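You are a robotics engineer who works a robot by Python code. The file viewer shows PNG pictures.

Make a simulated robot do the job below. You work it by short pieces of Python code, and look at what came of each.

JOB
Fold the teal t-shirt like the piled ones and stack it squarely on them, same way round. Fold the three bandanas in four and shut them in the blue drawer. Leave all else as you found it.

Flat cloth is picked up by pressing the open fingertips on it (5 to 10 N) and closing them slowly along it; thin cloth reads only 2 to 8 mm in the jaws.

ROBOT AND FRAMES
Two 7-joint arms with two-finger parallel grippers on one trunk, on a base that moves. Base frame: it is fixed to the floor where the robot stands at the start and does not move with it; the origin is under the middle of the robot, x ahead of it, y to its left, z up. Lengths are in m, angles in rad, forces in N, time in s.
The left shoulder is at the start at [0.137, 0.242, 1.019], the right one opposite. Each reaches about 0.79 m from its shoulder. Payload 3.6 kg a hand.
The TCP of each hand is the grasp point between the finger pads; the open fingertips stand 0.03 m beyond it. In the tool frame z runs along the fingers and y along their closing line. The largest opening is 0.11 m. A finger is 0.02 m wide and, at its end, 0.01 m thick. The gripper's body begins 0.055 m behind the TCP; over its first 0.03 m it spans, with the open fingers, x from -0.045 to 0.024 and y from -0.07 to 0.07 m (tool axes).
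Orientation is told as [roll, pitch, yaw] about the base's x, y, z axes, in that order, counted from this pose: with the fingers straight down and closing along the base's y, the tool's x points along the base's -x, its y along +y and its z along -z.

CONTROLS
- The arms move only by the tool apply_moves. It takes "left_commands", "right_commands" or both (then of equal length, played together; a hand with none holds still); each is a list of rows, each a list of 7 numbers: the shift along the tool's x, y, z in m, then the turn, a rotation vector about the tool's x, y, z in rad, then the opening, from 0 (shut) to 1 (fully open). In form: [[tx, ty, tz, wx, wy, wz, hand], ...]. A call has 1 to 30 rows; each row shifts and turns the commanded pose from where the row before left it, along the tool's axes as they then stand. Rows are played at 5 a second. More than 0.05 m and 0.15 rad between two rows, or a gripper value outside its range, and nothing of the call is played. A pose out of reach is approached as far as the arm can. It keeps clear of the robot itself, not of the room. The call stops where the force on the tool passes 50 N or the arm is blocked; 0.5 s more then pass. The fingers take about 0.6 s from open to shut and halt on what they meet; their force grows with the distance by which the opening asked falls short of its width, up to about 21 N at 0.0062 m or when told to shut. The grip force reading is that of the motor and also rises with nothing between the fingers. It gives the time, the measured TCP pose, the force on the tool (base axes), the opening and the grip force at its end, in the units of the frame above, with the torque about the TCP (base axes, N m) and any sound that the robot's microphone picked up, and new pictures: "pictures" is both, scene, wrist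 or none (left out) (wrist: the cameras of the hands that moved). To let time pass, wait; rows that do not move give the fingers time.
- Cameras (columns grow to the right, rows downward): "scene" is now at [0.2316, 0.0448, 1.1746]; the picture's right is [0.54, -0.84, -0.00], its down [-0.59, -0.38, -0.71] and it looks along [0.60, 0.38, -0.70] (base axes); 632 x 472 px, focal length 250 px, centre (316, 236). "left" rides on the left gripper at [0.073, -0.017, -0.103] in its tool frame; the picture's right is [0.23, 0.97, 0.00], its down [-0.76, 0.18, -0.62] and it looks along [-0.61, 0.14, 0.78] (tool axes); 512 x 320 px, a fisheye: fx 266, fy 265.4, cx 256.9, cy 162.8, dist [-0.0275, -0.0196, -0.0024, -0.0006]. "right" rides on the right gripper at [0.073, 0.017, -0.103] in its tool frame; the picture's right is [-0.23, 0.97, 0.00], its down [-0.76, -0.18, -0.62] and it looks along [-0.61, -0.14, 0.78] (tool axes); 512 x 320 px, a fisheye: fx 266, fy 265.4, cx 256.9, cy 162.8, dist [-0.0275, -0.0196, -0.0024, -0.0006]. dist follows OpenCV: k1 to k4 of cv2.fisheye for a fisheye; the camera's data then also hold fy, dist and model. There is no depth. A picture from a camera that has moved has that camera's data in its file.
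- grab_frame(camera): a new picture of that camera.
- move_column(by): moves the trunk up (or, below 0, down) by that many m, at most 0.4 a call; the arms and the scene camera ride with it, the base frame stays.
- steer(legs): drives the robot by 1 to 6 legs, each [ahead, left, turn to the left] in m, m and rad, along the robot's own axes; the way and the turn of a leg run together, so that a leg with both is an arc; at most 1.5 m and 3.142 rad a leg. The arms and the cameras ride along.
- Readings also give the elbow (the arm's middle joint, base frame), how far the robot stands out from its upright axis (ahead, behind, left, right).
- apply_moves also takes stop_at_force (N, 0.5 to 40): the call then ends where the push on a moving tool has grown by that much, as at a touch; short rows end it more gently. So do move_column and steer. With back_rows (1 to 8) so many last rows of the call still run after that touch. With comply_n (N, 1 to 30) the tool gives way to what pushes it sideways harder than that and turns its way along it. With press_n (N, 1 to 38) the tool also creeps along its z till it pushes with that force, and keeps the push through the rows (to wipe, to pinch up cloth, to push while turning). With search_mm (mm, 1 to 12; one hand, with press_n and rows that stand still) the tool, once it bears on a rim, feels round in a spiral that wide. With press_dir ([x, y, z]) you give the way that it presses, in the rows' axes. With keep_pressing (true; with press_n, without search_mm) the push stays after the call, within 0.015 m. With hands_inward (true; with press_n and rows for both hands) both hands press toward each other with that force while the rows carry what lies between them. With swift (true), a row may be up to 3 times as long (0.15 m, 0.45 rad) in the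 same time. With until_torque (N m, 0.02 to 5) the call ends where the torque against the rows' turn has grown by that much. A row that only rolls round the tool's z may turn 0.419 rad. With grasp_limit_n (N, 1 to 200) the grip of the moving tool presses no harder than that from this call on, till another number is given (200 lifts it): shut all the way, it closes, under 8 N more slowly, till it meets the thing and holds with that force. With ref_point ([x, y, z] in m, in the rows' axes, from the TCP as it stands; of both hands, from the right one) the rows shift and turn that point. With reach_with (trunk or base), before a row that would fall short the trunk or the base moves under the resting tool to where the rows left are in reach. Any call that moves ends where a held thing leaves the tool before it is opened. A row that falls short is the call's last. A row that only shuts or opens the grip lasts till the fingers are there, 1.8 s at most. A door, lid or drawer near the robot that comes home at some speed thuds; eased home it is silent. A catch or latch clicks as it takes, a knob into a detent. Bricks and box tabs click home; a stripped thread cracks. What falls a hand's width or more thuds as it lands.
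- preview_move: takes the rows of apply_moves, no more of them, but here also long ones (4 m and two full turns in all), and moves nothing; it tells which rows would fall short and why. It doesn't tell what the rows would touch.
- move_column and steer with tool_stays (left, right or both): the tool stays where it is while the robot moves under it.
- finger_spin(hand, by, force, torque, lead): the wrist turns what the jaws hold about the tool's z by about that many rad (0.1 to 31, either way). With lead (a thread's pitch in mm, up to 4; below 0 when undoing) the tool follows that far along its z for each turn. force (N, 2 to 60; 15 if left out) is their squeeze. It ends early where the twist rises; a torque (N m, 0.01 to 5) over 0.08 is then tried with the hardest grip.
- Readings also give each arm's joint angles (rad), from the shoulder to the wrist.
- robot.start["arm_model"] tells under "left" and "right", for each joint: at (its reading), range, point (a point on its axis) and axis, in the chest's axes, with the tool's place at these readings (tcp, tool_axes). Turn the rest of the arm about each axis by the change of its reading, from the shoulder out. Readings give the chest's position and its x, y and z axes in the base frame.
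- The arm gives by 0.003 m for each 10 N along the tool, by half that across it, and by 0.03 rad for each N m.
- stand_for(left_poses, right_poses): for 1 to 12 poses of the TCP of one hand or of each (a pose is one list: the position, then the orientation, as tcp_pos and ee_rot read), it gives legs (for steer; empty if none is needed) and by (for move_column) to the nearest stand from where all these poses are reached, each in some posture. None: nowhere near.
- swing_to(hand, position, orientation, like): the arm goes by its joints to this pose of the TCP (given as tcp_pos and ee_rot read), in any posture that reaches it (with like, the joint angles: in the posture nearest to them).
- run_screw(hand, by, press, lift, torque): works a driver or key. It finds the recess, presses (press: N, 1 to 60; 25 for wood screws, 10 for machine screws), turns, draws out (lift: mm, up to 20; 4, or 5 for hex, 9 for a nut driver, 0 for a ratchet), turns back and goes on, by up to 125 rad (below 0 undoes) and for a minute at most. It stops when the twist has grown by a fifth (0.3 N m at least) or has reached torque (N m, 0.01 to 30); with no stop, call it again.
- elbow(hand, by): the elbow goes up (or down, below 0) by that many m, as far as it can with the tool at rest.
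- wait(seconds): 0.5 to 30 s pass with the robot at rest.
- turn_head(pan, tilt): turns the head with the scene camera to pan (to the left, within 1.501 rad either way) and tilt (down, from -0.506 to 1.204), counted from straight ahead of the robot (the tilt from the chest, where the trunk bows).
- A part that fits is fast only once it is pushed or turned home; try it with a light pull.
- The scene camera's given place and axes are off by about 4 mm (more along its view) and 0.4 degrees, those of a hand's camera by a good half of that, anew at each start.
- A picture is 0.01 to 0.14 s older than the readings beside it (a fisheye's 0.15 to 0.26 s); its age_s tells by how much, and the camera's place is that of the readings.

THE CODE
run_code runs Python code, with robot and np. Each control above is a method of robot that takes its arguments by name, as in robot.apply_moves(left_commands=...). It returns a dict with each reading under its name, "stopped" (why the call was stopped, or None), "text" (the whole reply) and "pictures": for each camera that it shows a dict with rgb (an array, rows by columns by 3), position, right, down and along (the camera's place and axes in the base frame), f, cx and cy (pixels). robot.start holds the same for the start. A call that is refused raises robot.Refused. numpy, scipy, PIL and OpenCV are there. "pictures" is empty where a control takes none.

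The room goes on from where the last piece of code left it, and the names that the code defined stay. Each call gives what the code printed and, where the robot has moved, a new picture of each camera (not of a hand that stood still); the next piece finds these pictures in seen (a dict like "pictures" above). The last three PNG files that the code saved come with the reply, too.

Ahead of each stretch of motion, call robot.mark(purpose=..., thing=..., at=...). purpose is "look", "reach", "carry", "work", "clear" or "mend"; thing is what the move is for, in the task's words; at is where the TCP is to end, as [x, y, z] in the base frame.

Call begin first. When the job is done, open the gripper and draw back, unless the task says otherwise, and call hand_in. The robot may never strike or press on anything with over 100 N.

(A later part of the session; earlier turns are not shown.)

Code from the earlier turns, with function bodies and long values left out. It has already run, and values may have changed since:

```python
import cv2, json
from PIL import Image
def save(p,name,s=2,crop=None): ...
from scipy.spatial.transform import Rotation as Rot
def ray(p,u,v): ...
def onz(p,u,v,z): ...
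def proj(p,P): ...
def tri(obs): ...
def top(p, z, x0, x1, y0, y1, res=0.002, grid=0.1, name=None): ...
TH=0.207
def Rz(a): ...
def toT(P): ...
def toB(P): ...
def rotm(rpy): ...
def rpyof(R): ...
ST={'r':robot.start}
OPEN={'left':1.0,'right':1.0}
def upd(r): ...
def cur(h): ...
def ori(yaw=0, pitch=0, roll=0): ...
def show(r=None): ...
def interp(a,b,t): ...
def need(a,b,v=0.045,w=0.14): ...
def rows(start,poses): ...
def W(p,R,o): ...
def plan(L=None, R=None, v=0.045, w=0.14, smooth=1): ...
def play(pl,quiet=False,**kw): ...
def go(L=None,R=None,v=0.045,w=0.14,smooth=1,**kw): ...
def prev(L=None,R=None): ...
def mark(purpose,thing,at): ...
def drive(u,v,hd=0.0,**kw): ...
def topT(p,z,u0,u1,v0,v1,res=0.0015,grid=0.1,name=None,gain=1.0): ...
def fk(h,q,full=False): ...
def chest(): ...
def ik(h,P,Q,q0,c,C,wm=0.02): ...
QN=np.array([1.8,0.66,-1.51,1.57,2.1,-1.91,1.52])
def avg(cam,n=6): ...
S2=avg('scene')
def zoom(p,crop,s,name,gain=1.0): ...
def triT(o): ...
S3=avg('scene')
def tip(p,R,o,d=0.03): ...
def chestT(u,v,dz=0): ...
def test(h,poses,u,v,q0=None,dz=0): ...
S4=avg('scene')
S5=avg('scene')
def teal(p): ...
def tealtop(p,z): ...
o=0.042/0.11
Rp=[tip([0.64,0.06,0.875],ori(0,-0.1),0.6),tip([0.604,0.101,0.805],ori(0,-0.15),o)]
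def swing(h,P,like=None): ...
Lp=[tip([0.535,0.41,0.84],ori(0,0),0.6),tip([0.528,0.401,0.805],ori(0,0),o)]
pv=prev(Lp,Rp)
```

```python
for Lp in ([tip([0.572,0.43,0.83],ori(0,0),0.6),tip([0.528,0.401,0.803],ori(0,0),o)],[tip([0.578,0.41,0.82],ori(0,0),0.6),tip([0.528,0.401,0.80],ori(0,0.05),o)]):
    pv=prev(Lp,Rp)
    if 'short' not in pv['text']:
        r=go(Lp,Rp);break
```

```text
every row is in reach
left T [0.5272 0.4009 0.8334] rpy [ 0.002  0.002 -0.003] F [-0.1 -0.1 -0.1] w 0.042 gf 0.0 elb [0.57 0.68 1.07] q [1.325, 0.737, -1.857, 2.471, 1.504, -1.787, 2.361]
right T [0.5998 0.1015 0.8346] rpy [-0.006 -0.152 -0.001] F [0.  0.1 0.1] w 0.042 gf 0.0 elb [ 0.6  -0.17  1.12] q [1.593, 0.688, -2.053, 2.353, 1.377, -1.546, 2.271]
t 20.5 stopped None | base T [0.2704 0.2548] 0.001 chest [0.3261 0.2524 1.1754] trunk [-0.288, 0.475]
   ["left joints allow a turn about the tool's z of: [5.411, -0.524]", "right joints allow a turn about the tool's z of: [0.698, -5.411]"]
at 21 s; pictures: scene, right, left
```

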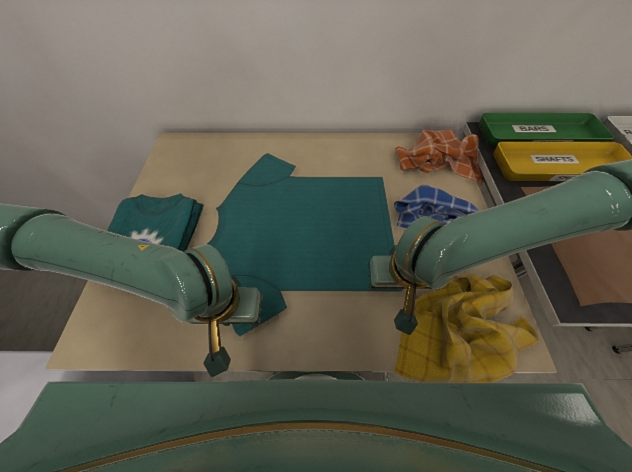

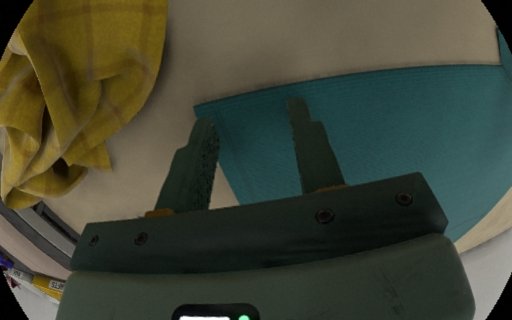

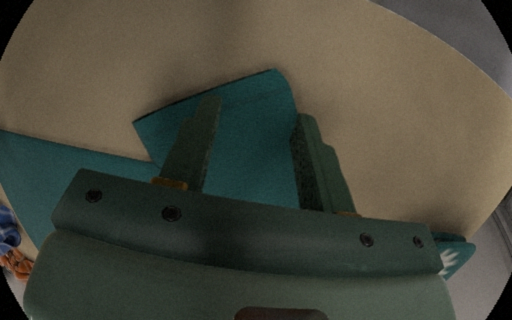

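```python
def wtop(h,z,half=0.09,res=0.0004,name=None,gain=1.8,p=None,n=3):
    p=p or avg(h,n);P,R,o=cur(h);t=P+R[:,2]*0.03;u0,v0=round(t[0],2),round(t[1],2)
    im=topT(p,z,u0-half,u0+half,v0-half,v0+half,res,0.02,None,gain)
    w=ST['r'][h+'_width']
    for s in(1,-1):
        pts=[t+R[:,1]*s*(w/2+a)+R[:,0]*b for a,b in((0,-.01),(0,.01),(.01,.01),(.01,-.01))]
        cv2.polylines(im,[np.array([[(v0+half-q[1])/res,(u0+half-q[0])/res] for q in pts]).round().astype(np.int32)],True,(255,0,0),1)
    if name: Image.fromarray(im).save(name)
    return im
def both(z,name='a.png',**k): Image.fromarray(np.hstack([wtop(h,z,**k)[:449,:449] for h in('left','right')])).save(name)
both(0.776)
print('hem corner',triT([(seen['right'],193.5,105),(S5,402,290.5)]),'sleeve corner',triT([(seen['left'],132.5,123),(S5,286.7,309)]))
```

```text
hem corner (array([0.5726, 0.0804, 0.8251]), [0.0021, 0.0021]) sleeve corner (array([0.5484, 0.3164, 0.79  ]), [0.0049, 0.0049])
at 21 s; pictures: a.png
```

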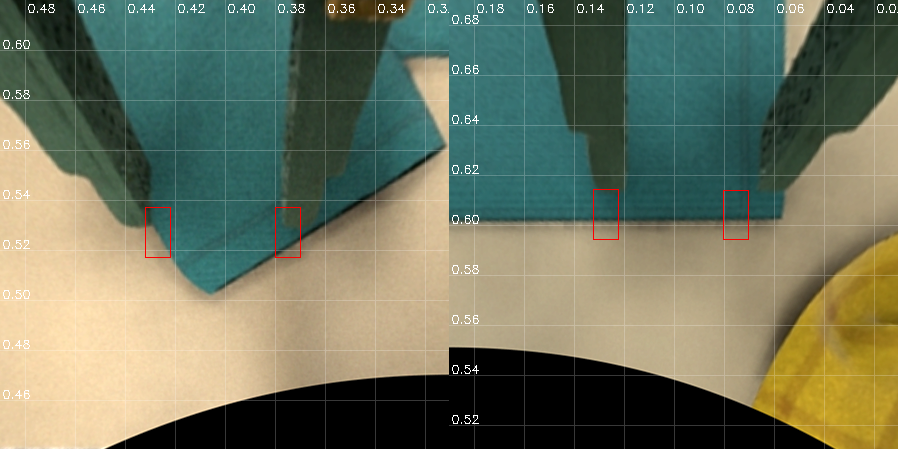

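```python
Lp=[tip([0.538,0.402,0.795],ori(0,0),o)];Rp=[tip([0.612,0.099,0.795],ori(0,-0.15),o)]
mark('reach','teal t-shirt',Lp[-1][0]-[0,0,0.02])
go(Lp,Rp,quiet=True)
def still(h,n,op=None): return [[0,0,0,0,0,0,OPEN[h] if op is None else op]]*n
r=upd(robot.apply_moves(left_commands=still('left',9),right_commands=still('right',9),press_n=7));show()
```

```text
left T [0.5384 0.4021 0.8116] rpy [0.002 0.002 0.004] F [-0.6  0.4  7.4] w 0.042 gf 0.1 elb [0.56 0.68 1.06] q [1.276, 0.744, -1.854, 2.393, 1.443, -1.735, 2.279]
right T [0.6092 0.0988 0.8118] rpy [-0.002 -0.152 -0.001] F [0.  0.  7.4] w 0.042 gf 0.1 elb [ 0.6  -0.17  1.11] q [1.538, 0.693, -2.054, 2.278, 1.314, -1.494, 2.203]
t 23.3 stopped None | base T [0.2705 0.2547] 0.001 chest [0.3254 0.2523 1.1753] trunk [-0.288, 0.475]
   ["left joints allow a turn about the tool's z of: [5.411, -0.698]", "right joints allow a turn about the tool's z of: [0.873, -5.411]"]
at 24 s; pictures: scene, right, left
```

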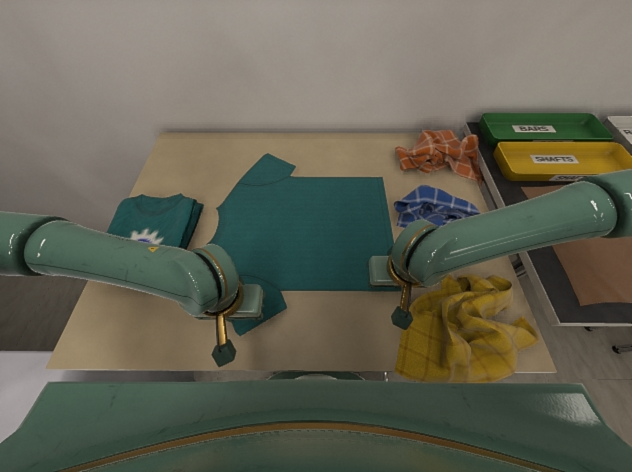

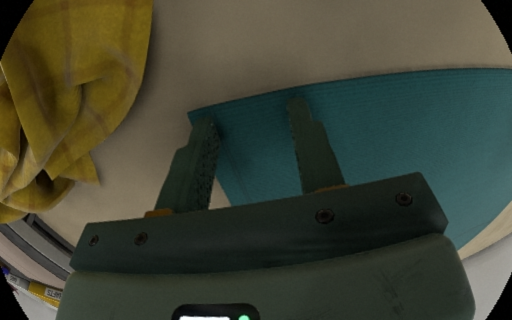

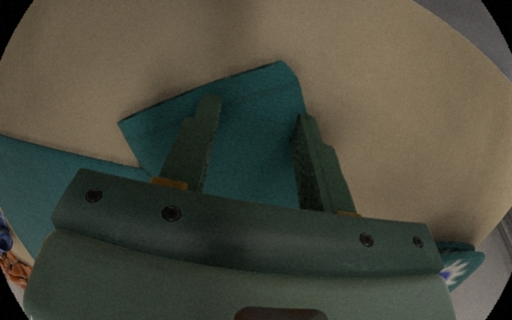

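```python
ZT=0.779
def pinchrows(h,shift=(0,0,0),n=7,hold=3,pre=1):
    P,R,o=cur(h);d=R.T@np.array(shift,float)/n
    return [[0,0,0,0,0,0,o]]*pre+[[float(d[0]),float(d[1]),float(d[2]),0,0,0,o*(1-(i+1)/n)] for i in range(n)]+[[0,0,0,0,0,0,0]]*hold
mark('work','teal t-shirt',cur('left')[0])
r=upd(robot.apply_moves(left_commands=pinchrows('left',(0,-0.012,0)),right_commands=pinchrows('right',(0,0.014,0)),press_n=7));OPEN.update(left=0,right=0);show()
def wr(name='a.png',g=1.8,hs=('left','right')):
    ims=[cv2.resize(np.clip(avg(h,3)['rgb'][:250,90:430]*float(g),0,255).astype(np.uint8),None,fx=2,fy=2,interpolation=cv2.INTER_CUBIC)[::-1,::-1] for h in hs]
    Image.fromarray(np.hstack(ims)).save(name)
wr()
```

```text
left T [0.5381 0.3911 0.8115] rpy [-0.005 -0.004  0.003] F [-0.2  1.5  7.2] w 0.0037 gf 21.4 elb [0.57 0.68 1.05] q [1.276, 0.703, -1.852, 2.384, 1.443, -1.745, 2.311]
right T [0.6095 0.1126 0.812 ] rpy [-0.002 -0.152  0.004] F [ 0.1 -1.6  7.5] w 0.0056 gf 4.6 elb [ 0.6  -0.16  1.11] q [1.532, 0.642, -2.046, 2.262, 1.33, -1.51, 2.234]
t 26.2 stopped None | base T [0.2705 0.2547] 0.001 chest [0.3255 0.2523 1.1751] trunk [-0.288, 0.475]
   ["left joints allow a turn about the tool's z of: [5.411, -0.698]", "right joints allow a turn about the tool's z of: [0.698, -5.411]"]
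at 26 s; pictures: scene, right, left, a.png
```

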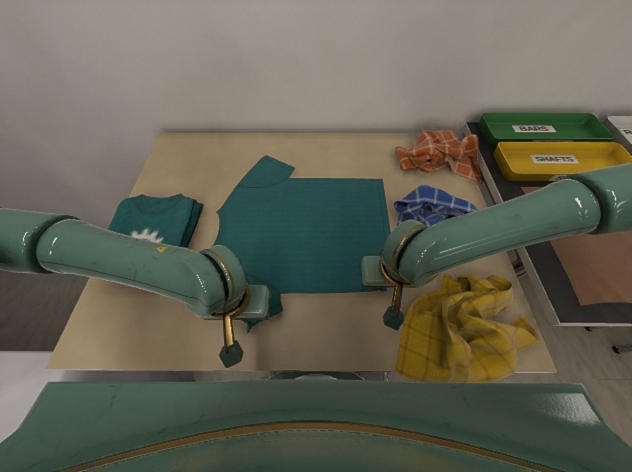

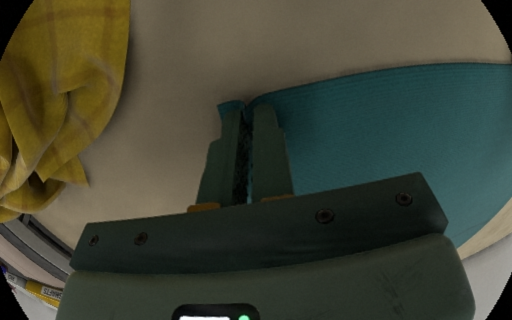

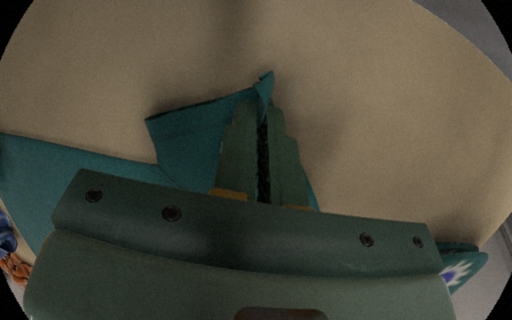

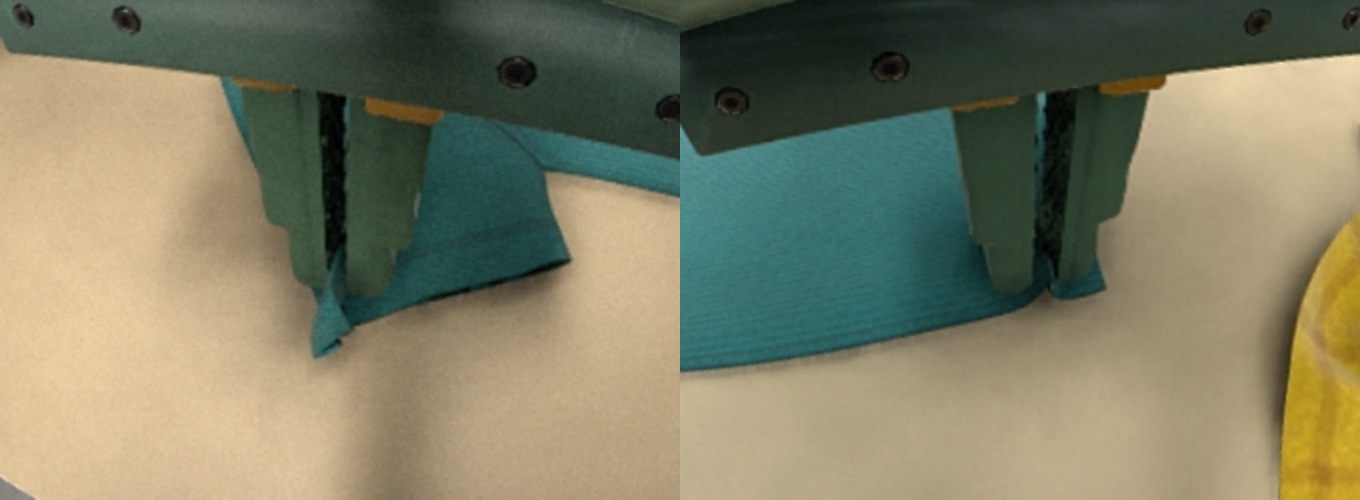

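```python
def tipof(h):
    P,R,o=cur(h);return P+R[:,2]*0.03
def arc(h,end,Rend,height,n=14,o=0):
    P,R,_=cur(h);a=tipof(h);end=np.array(end,float);ps=[]
    rv=Rot.from_matrix(R.T@Rend).as_rotvec()
    for i in range(1,n+1):
        s=i/n;s=0.6*s+0.4*(0.5-0.5*np.cos(np.pi*s));f=0.5-0.5*np.cos(np.pi*s)
        p=a+(end-a)*f+np.array([0,0,height*np.sin(np.pi*s)])
        ps.append(tip(p,R@Rot.from_rotvec(rv*s).as_matrix(),o))
    return ps
def chk(pl):
    n=len(next(iter(pl.values())));k=max(1,int(np.ceil(n/30)))
    pv=prev(*[(pl[h][k-1::k] if h in pl else None) for h in('left','right')]);return 'short' not in pv['text']
pl={'left':arc('left',[0.802,0.391,0.798],ori(0,0.42),0.10),'right':arc('right',[0.728,0.113,0.798],ori(0,0.6),0.042)}
if chk(pl):
    mark('work','teal t-shirt',pl['left'][-1][0]);play(pl)
    S=avg('scene');topT(S,0.783,0.42,1.08,0.0,0.78,0.0008,0.05,'b.png',1.4);wr()
```

```text
every row is in reach
left T [0.8148 0.3911 0.8226] rpy [0.003 0.424 0.004] F [-0.3  0.1  0. ] w 0.0037 gf 20.8 elb [0.64 0.51 1.08] q [1.429, 0.159, -1.597, 0.703, 2.337, -2.04, 1.234]
right T [0.7449 0.1129 0.8203] rpy [0.012 0.606 0.006] F [-0.2  0.1  0.9] w 0.0055 gf 3.8 elb [ 0.64 -0.05  1.1 ] q [1.524, 0.283, -1.908, 1.025, 2.642, -1.93, 1.304]
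t 29.5 stopped None | base T [0.2705 0.2547] 0.001 chest [0.3265 0.2524 1.1741] trunk [-0.288, 0.475]
   ["left joints allow a turn about the tool's z of: [4.363, -1.92]", "right joints allow a turn about the tool's z of: [1.92, -4.887]"]
at 30 s; pictures: scene, right, left, b.png, a.png
```

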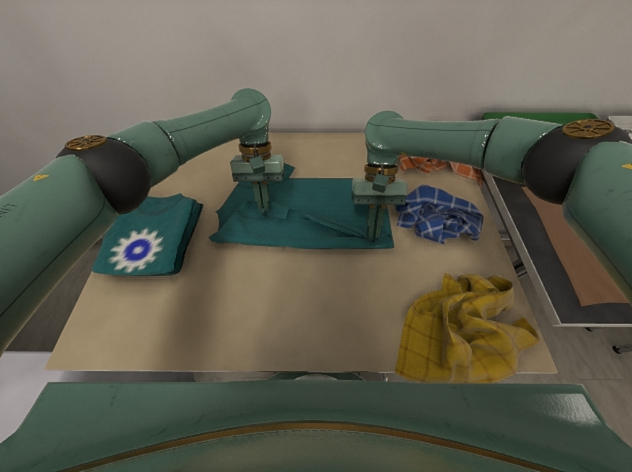

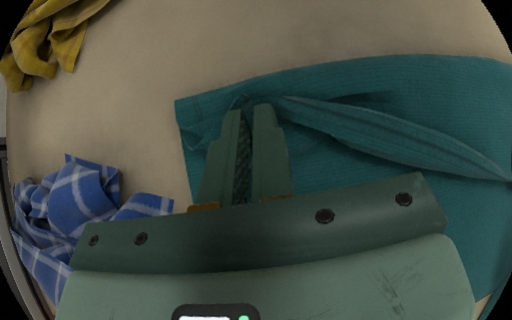

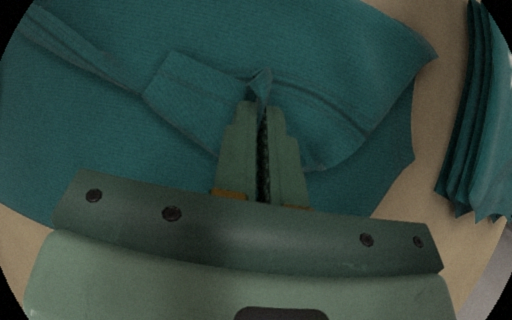

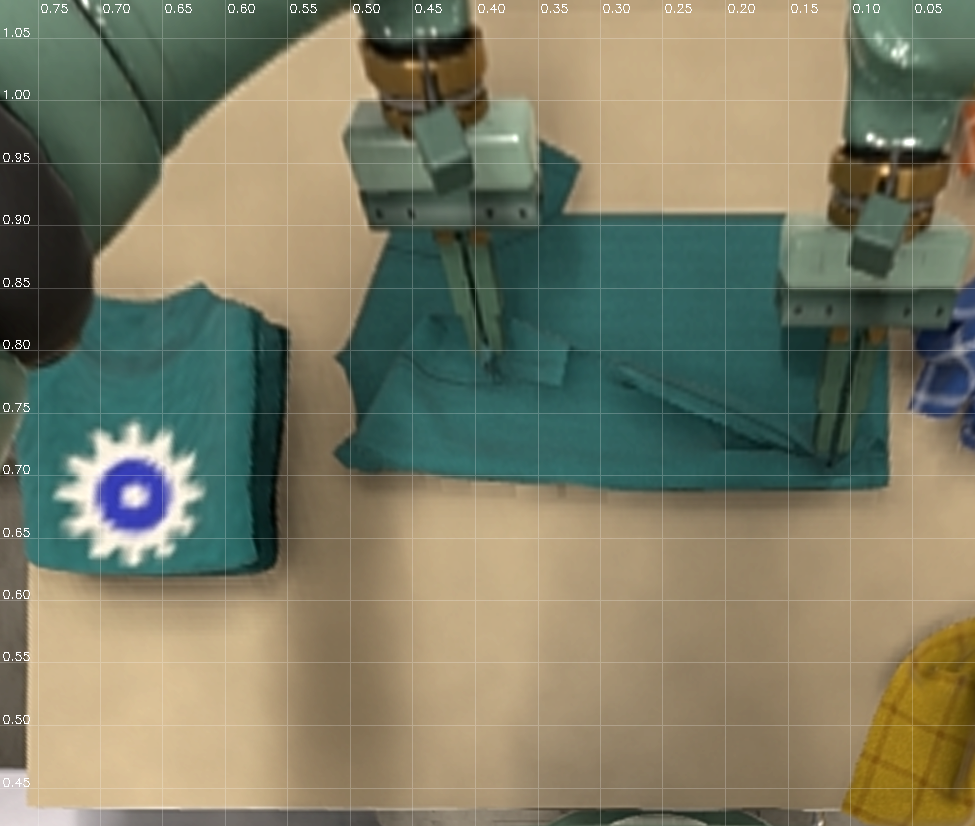

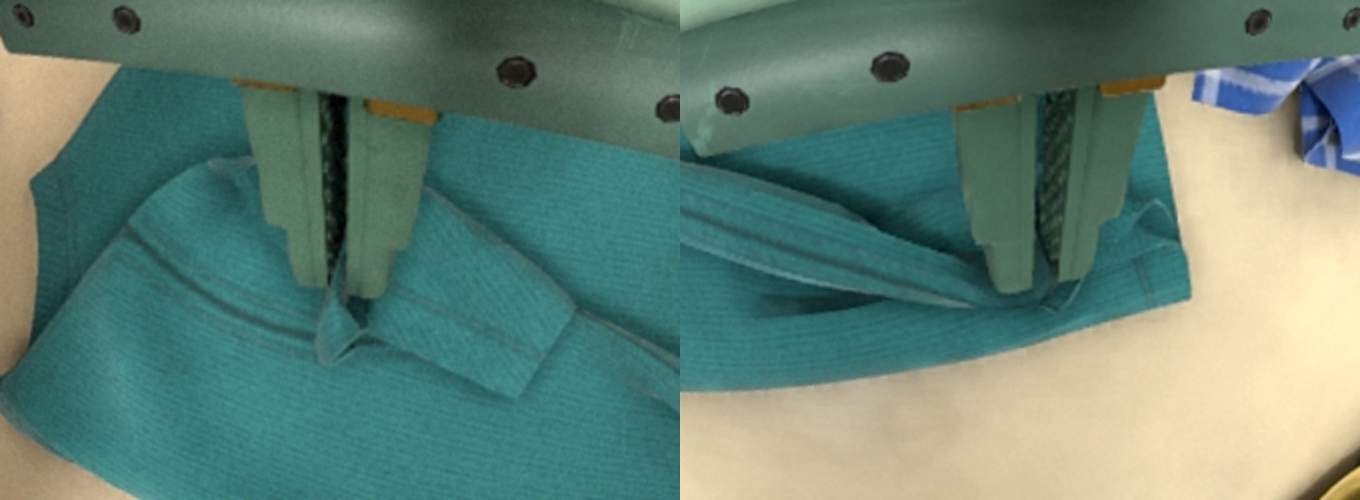

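```python
Lp=[tip([0.74,0.391,0.875],ori(0,0.45),0),tip([0.66,0.391,0.895],ori(0,0.4),0),tip([0.60,0.391,0.875],ori(0,0.35),0)]
Rp=[tip([0.70,0.113,0.835],ori(0,0.65),0),tip([0.66,0.113,0.842],ori(0,0.65),0),tip([0.622,0.113,0.825],ori(0,0.65),0)]
pl=plan(Lp,Rp,v=0.03)
if chk(pl):
    mark('mend','teal t-shirt',Lp[-1][0]);play(pl)
    S=avg('scene');topT(S,0.783,0.42,1.08,0.0,0.78,0.0008,0.05,'b.png',1.4);wr()
```

```text
every row is in reach
left T [0.6096 0.3908 0.9033] rpy [ 0.003  0.349 -0.003] F [0.2 0.2 0. ] w 0.0037 gf 21.2 elb [0.6  0.67 1.12] q [1.553, 0.677, -1.674, 2.072, 2.267, -1.834, 1.96]
right T [0.6397 0.113  0.849 ] rpy [-0.007  0.646 -0.006] F [0.  0.1 0.3] w 0.0055 gf 4.3 elb [ 0.63 -0.12  1.12] q [1.597, 0.506, -1.943, 1.632, 2.548, -1.745, 1.557]
t 32.1 stopped None | base T [0.2705 0.2547] 0.001 chest [0.3263 0.2524 1.1752] trunk [-0.288, 0.475]
   ["left joints allow a turn about the tool's z of: [5.585, -1.745]", "right joints allow a turn about the tool's z of: [1.92, -5.411]"]
at 32 s; pictures: scene, right, left, b.png, a.png
```

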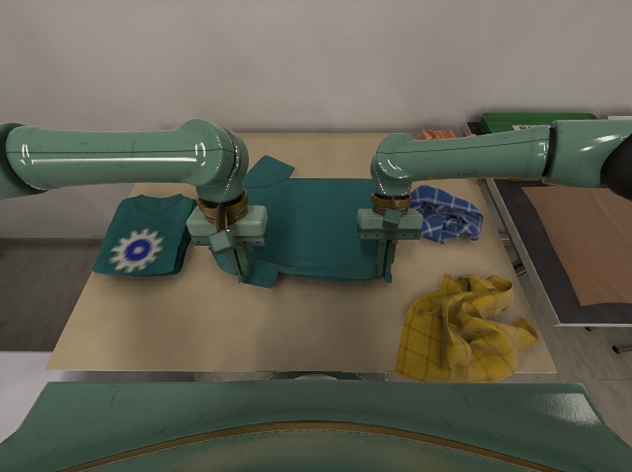

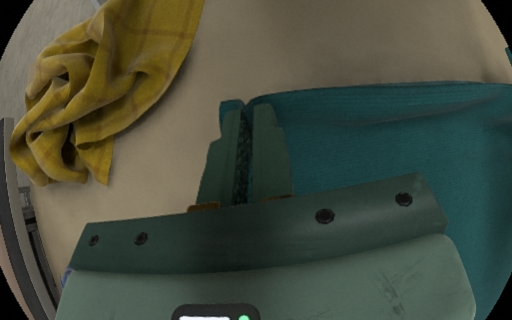

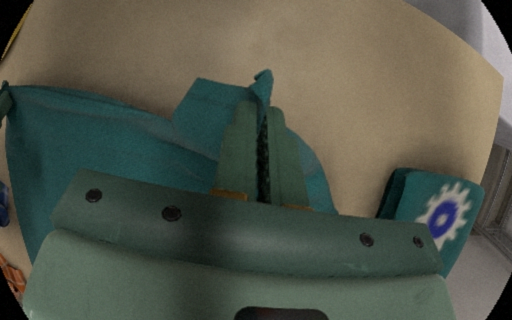

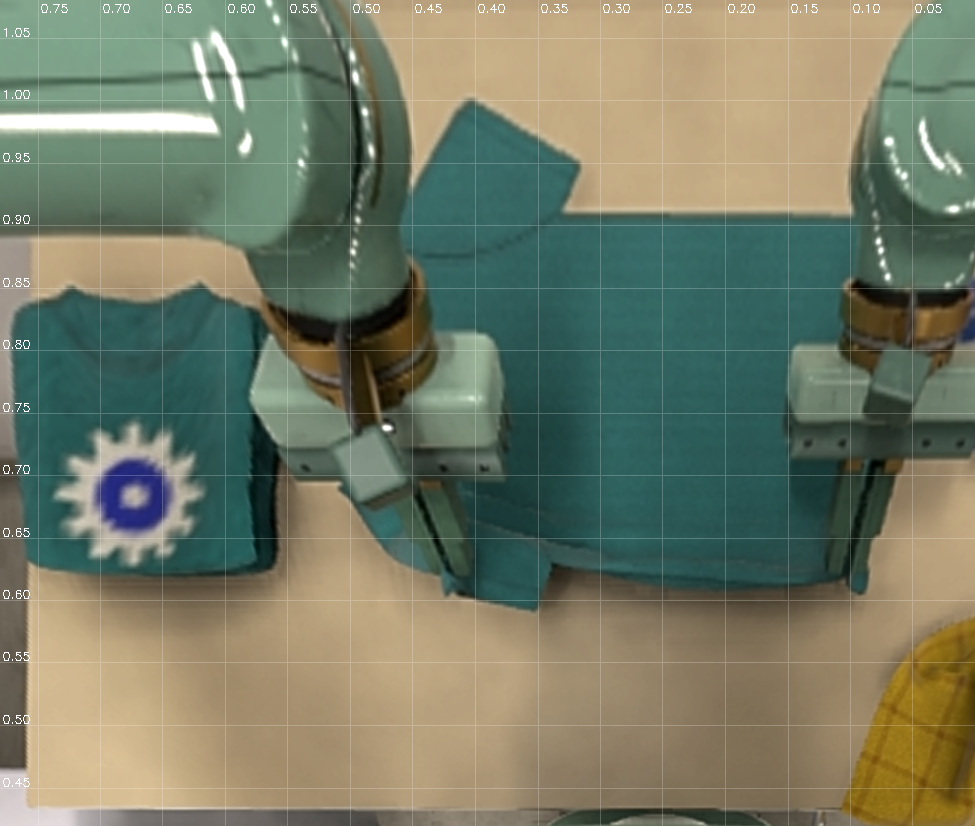

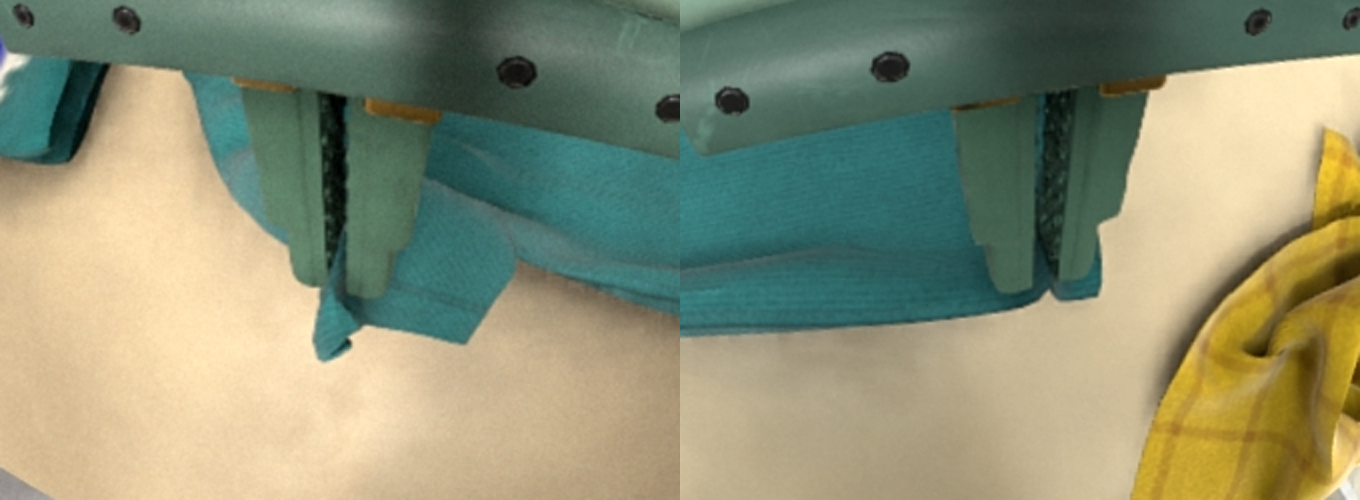

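```python
for pL,pR in((0.75,0.95),(0.7,0.9),(0.62,0.8)):
    Lp=[tip([0.66,0.391,0.882],ori(0,pL-0.15),0),tip([0.715,0.391,0.852],ori(0,pL),0),tip([0.742,0.391,0.815],ori(0,pL),0),tip([0.755,0.391,0.801],ori(0,pL),0)]
    Rp=[tip([0.652,0.113,0.826],ori(0,pR-0.1),0),tip([0.678,0.113,0.813],ori(0,pR),0),tip([0.697,0.113,0.801],ori(0,pR),0),tip([0.712,0.113,0.797],ori(0,pR),0)]
    pl=plan(Lp,Rp,v=0.02)
    if chk(pl):
        mark('work','teal t-shirt',Lp[-1][0]);play(pl)
        S=avg('scene');topT(S,0.783,0.42,1.08,0.0,0.78,0.0008,0.05,'b.png',1.4);wr();break
```

```text
left hand would fall short: row 11 (row 11: the arm is stretched; short by 0.004 m and 0.0 rad; the last pose is in reach with the trunk moved by -0.05 m; with reach_with the robot looks for a place from which the rows are in reach)
right hand would fall short: row 6, 7 (row 6: joint 5 at its end (1 is at the shoulder); short by 0.008 m and 0.035 rad; the last pose is in reach with the trunk moved by -0.1 m; with reach_with the robot looks for a place from which the rows are in reach)
right hand would fall short: row 7 (row 7: joint 5 at its end (1 is at the shoulder); short by 0.003 m and 0.017 rad; another posture of the arm reaches the last pose; with reach_with the robot looks for a place from which the rows are in reach)
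every row is in reach
left T [0.7729 0.391  0.8257] rpy [-0.003  0.618 -0.003] F [-0.4 -0.1 -0.1] w 0.0037 gf 21.2 elb [0.64 0.52 1.08] q [1.431, 0.182, -1.688, 0.757, 2.602, -2.192, 1.351]
right T [0.7339 0.1131 0.817 ] rpy [0.005 0.798 0.006] F [-0.2  0.   0.6] w 0.0055 gf 3.9 elb [ 0.64 -0.02  1.07] q [1.421, 0.187, -1.817, 0.78, 2.841, -2.274, 1.407]
t 34.9 stopped None | base T [0.2705 0.2547] 0.001 chest [0.3265 0.2523 1.1745] trunk [-0.288, 0.475]
   ["left joints allow a turn about the tool's z of: [4.712, -1.745]", "right joints allow a turn about the tool's z of: [1.571, -4.887]"]
at 35 s; pictures: scene, right, left, b.png, a.png
```

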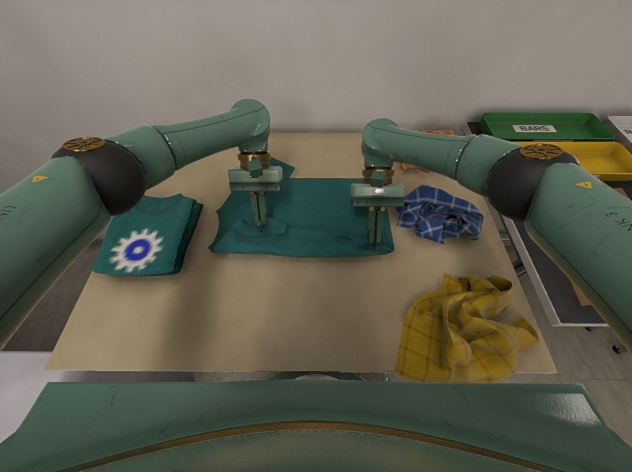

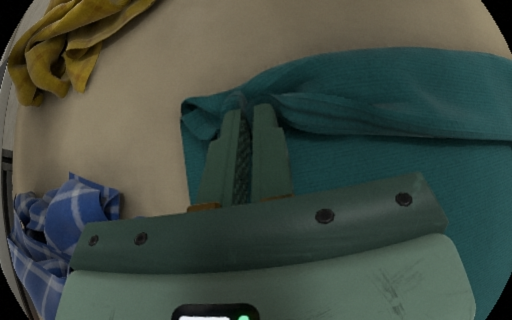

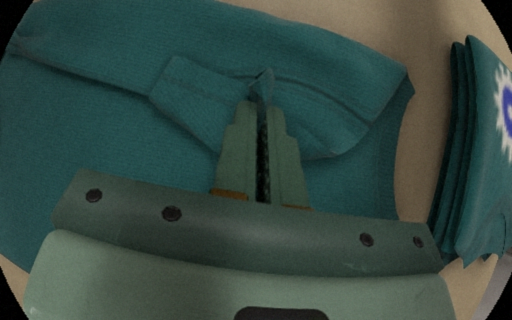

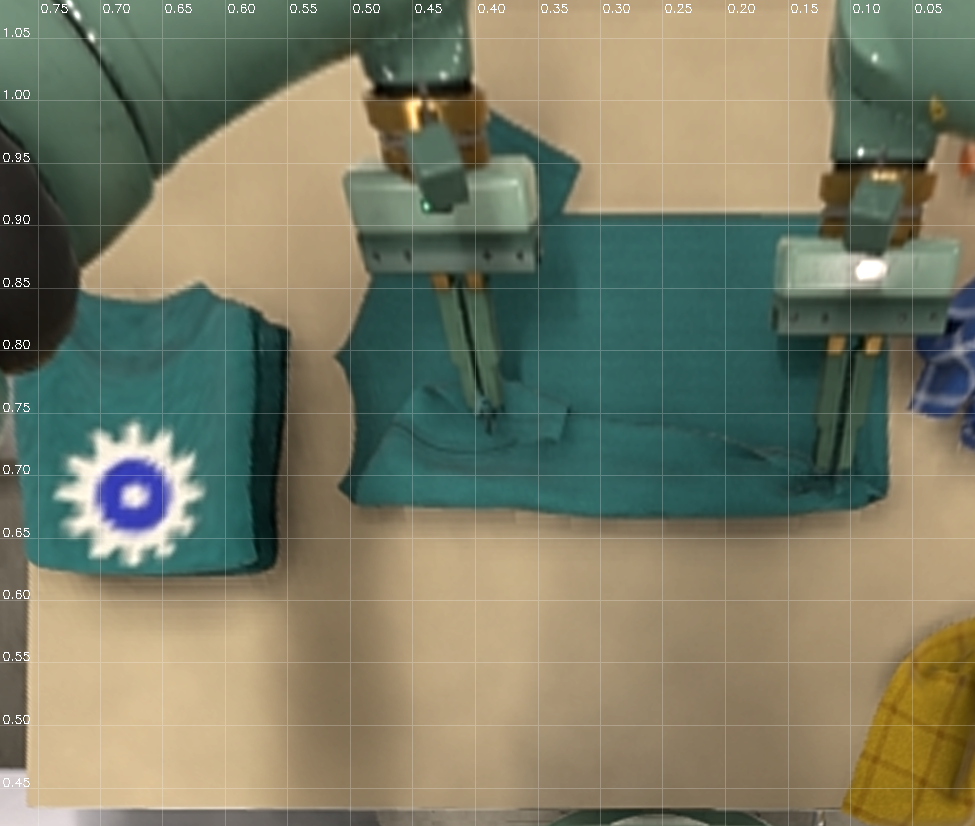

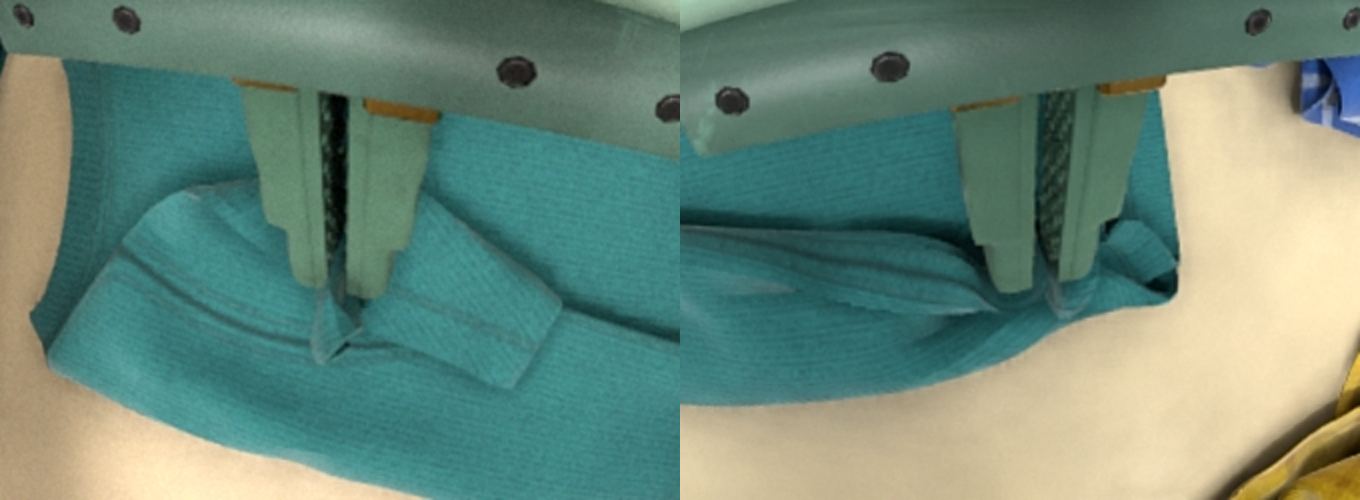

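```python
Lp=[tip([0.762,0.393,0.803],ori(0,0.6),0.12),tip([0.785,0.398,0.806],ori(0,0.5),0.3),tip([0.82,0.402,0.83],ori(0,0.25),0.38),tip([0.88,0.46,0.89],ori(0,-0.15),0.38)]
Rp=[tip([0.720,0.111,0.797],ori(0,0.78),0.12),tip([0.745,0.106,0.798],ori(0,0.7),0.3),tip([0.78,0.10,0.82],ori(0,0.45),0.38),tip([0.85,0.06,0.88],ori(0,0.05),0.38)]
pl=plan(Lp[:2],Rp[:2],v=0.008)
def chain(*segs):
    # segs: (L,R,v) ; plans one after the other without moving
    global cur
    c0=cur;st={h:c0(h) for h in('left','right')};out={}
    try:
        cur=lambda h:st[h]
        for L,R,v in segs:
            p=plan(L,R,v=v)
            for h,ps in p.items(): out.setdefault(h,[]).extend(ps);st[h]=ps[-1]
    finally: cur=c0
    return out
pl=chain((Lp[:2],Rp[:2],0.008),(Lp[2:],Rp[2:],0.035))
if chk(pl):
    mark('clear','teal t-shirt',Lp[-1][0]);play(pl)
    S=avg('scene');topT(S,0.783,0.55,1.08,0.0,0.6,0.0006,0.05,'b.png',1.6);wr()
```

```text
every row is in reach
left T [0.8748 0.4598 0.9192] rpy [ 0.005 -0.15   0.001] F [-0.2 -0.4  0. ] w 0.0401 gf 0.1 elb [0.62 0.64 1.14] q [1.602, 0.572, -1.571, 1.347, 1.866, -1.646, 1.288]
right T [0.8515 0.0602 0.9104] rpy [ 0.002  0.054 -0.001] F [-0.3  0.3  0.1] w 0.0401 gf 0.1 elb [ 0.63 -0.11  1.13] q [1.574, 0.501, -1.538, 1.239, 2.077, -1.847, 1.326]
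t 38.3 stopped None | base T [0.2705 0.2547] 0.001 chest [0.3265 0.2524 1.1748] trunk [-0.288, 0.475]
   ["left joints allow a turn about the tool's z of: [4.363, -1.745]", "right joints allow a turn about the tool's z of: [2.094, -4.538]"]
at 38 s; pictures: scene, right, left, b.png, a.png
```

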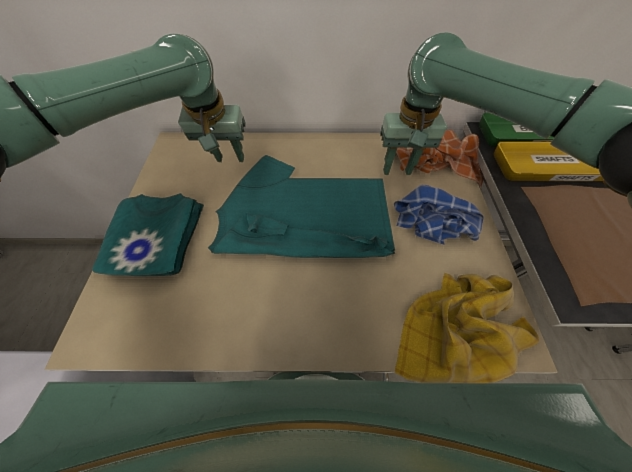

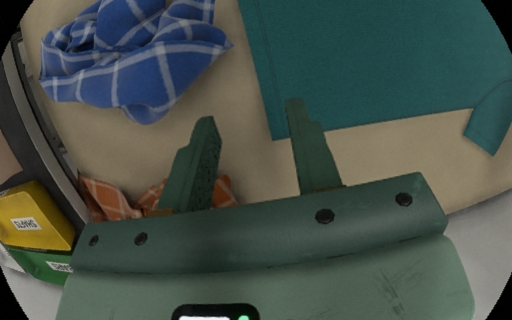

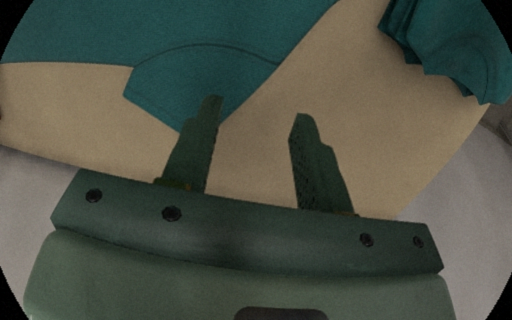

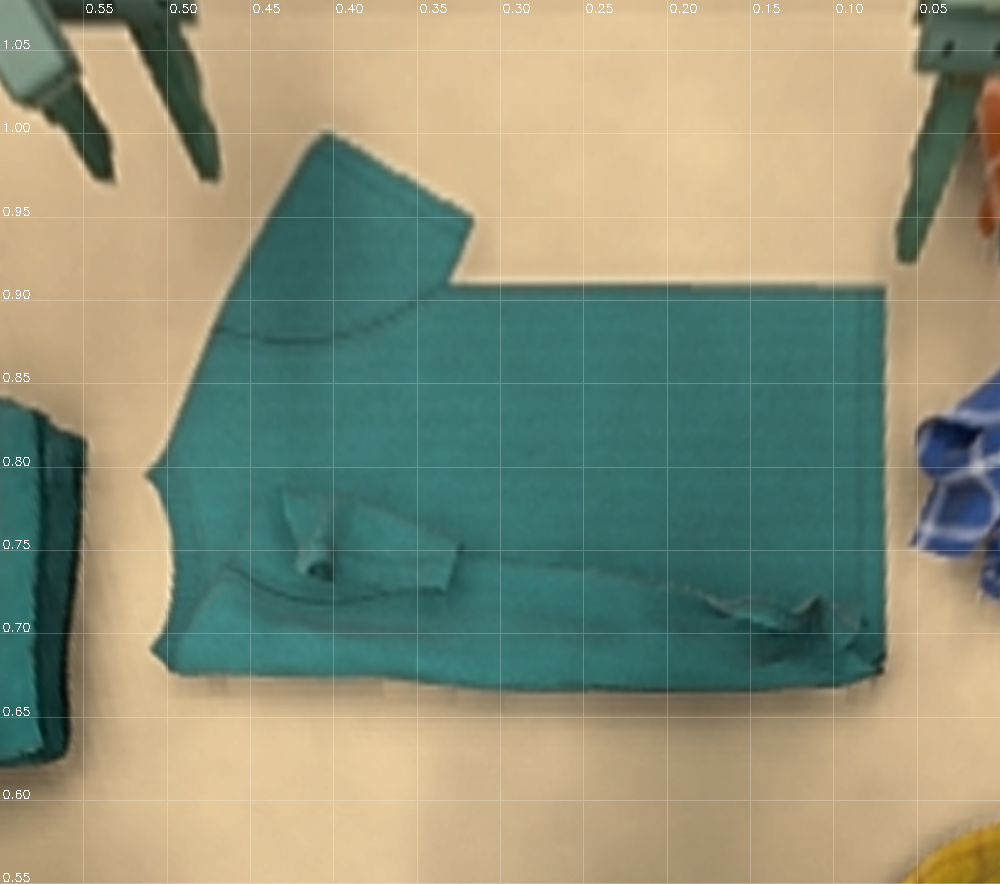

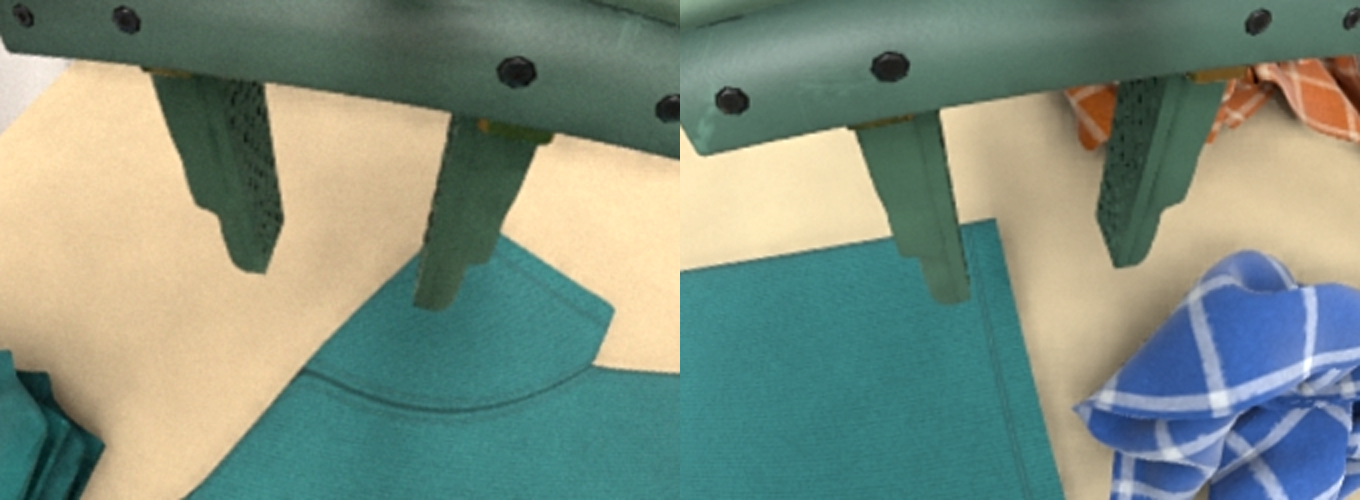

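```python
Lp=[tip([0.76,0.43,0.86],ori(0,0),0.3),tip([0.70,0.41,0.825],ori(0,0),0.2)]
Rp=[tip([0.74,0.10,0.86],ori(0,0),0.3),tip([0.675,0.115,0.825],ori(0,0),0.2)]
pl=plan(Lp,Rp)
if chk(pl):
    mark('reach','teal t-shirt',Lp[-1][0]);play(pl);wr(g=2.2)
    Sx=S;both(0.79,'b.png',gain=2.2)
    zoom(Sx,(330,215,410,270),12,'c.png',2)
```

```text
every row is in reach
left T [0.7    0.4103 0.8557] rpy [-0.     0.002  0.001] F [ 0.  -0.3 -0.1] w 0.0223 gf 0.0 elb [0.6  0.67 1.11] q [1.513, 0.696, -1.723, 1.951, 1.794, -1.635, 1.785]
right T [0.6744 0.1153 0.8548] rpy [-0.005 -0.005 -0.001] F [0.1 0.1 0.2] w 0.0221 gf 0.1 elb [ 0.6  -0.16  1.1 ] q [1.473, 0.663, -1.702, 2.032, 1.765, -1.693, 1.927]
t 40.0 stopped None | base T [0.2705 0.2547] 0.001 chest [0.3266 0.2525 1.1748] trunk [-0.288, 0.475]
   ["left joints allow a turn about the tool's z of: [4.887, -1.222]", "right joints allow a turn about the tool's z of: [1.047, -5.061]"]
at 40 s; pictures: scene, right, left, a.png, b.png, c.png
```

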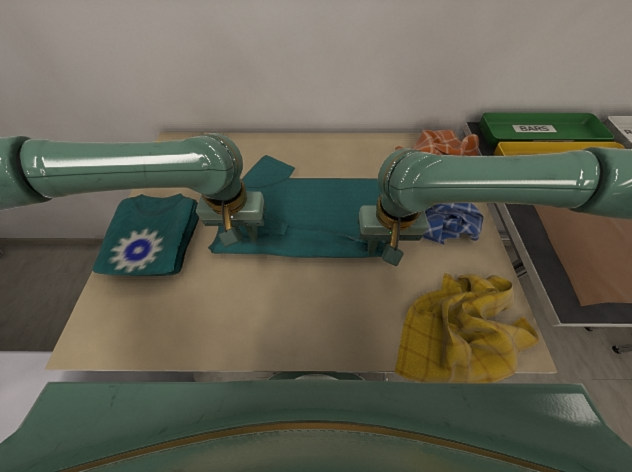

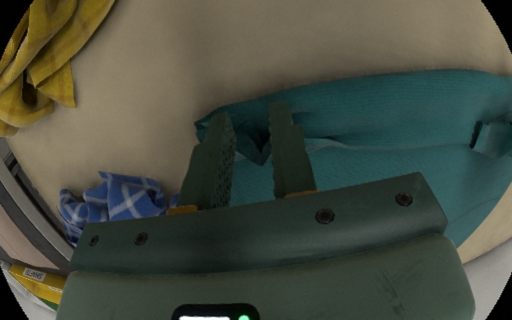

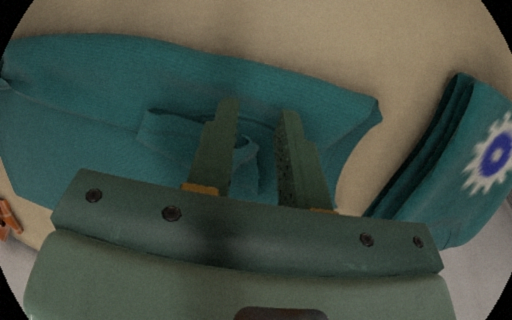

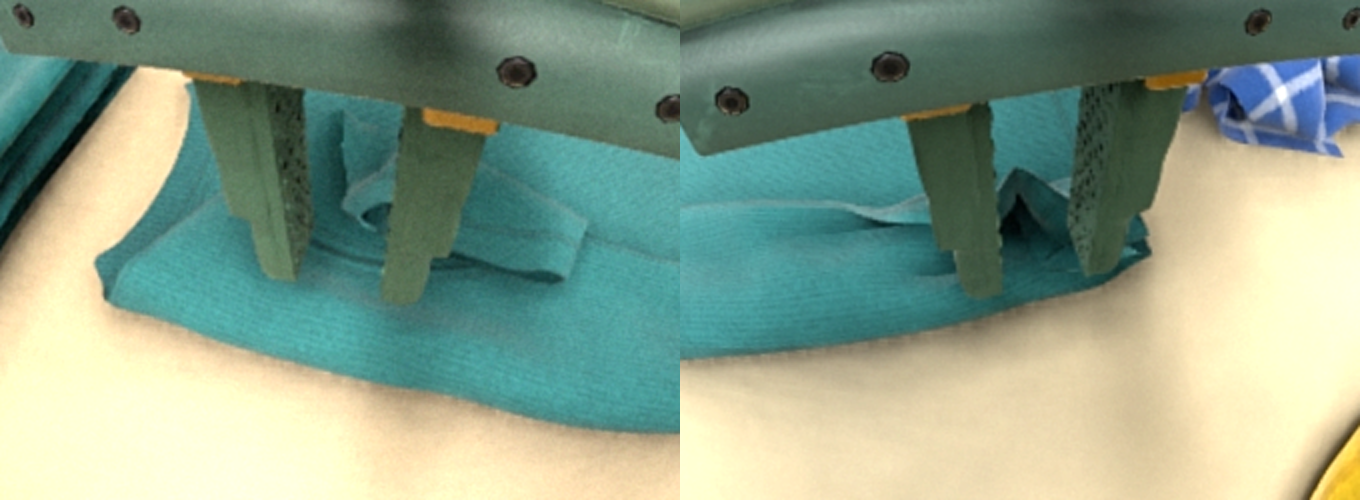

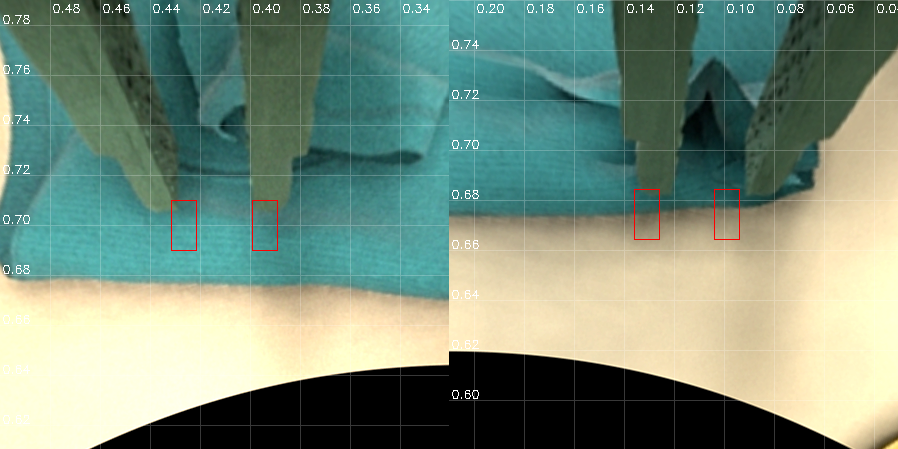

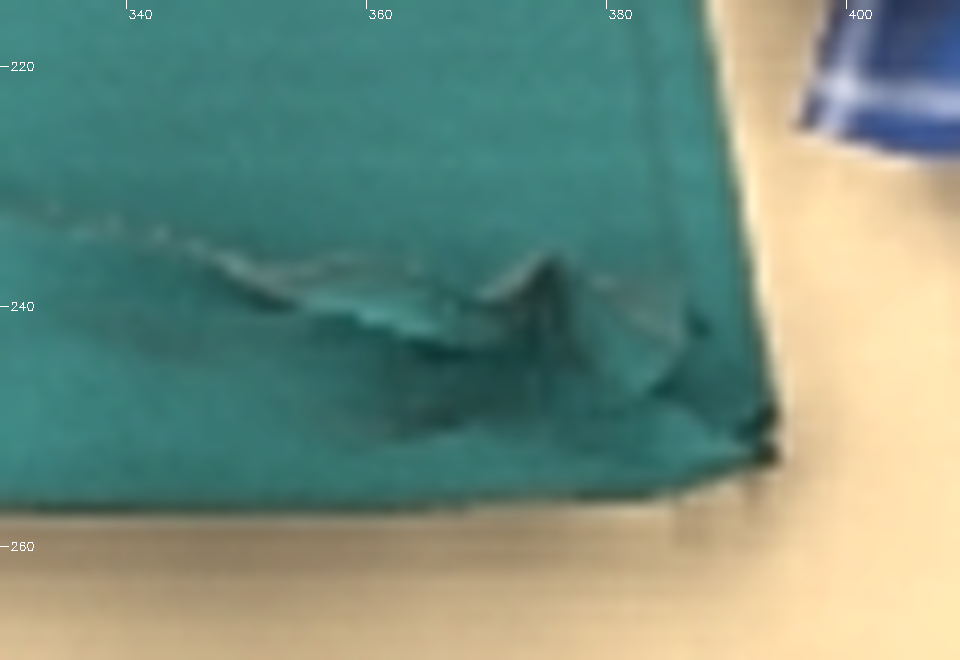

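```python
Rp=[tip([0.68,0.115,0.796],ori(0,0.1),0.12),tip([0.72,0.105,0.792],ori(0,0.1),0.12),tip([0.765,0.088,0.790],ori(0,0.1),0.25),tip([0.77,0.088,0.82],ori(0,0.05),0.25),tip([0.70,0.11,0.825],ori(0,0),0.3)]
pl=chain((None,Rp[:3],0.014),(None,Rp[3:],0.03))
mark('work','teal t-shirt',Rp[2][0]);play(pl);wr(g=2.2)
```

```text
left T [0.6999 0.41   0.8555] rpy [-0.002  0.004  0.001] F [-0.3 -0.   0.4] w 0.0223 gf 0.0 elb [0.6  0.67 1.11] q [1.513, 0.695, -1.723, 1.95, 1.798, -1.634, 1.782]
right T [0.7005 0.1096 0.8548] rpy [ 0.002  0.005 -0.001] F [ 0.1 -0.  -0.1] w 0.0322 gf 0.0 elb [ 0.6  -0.16  1.1 ] q [1.478, 0.656, -1.682, 1.932, 1.798, -1.676, 1.82]
t 43.4 stopped None | base T [0.2705 0.2547] 0.001 chest [0.3263 0.2524 1.1748] trunk [-0.288, 0.475]
   ["right joints allow a turn about the tool's z of: [1.222, -4.887]"]
at 43 s; pictures: scene, right, a.png
```

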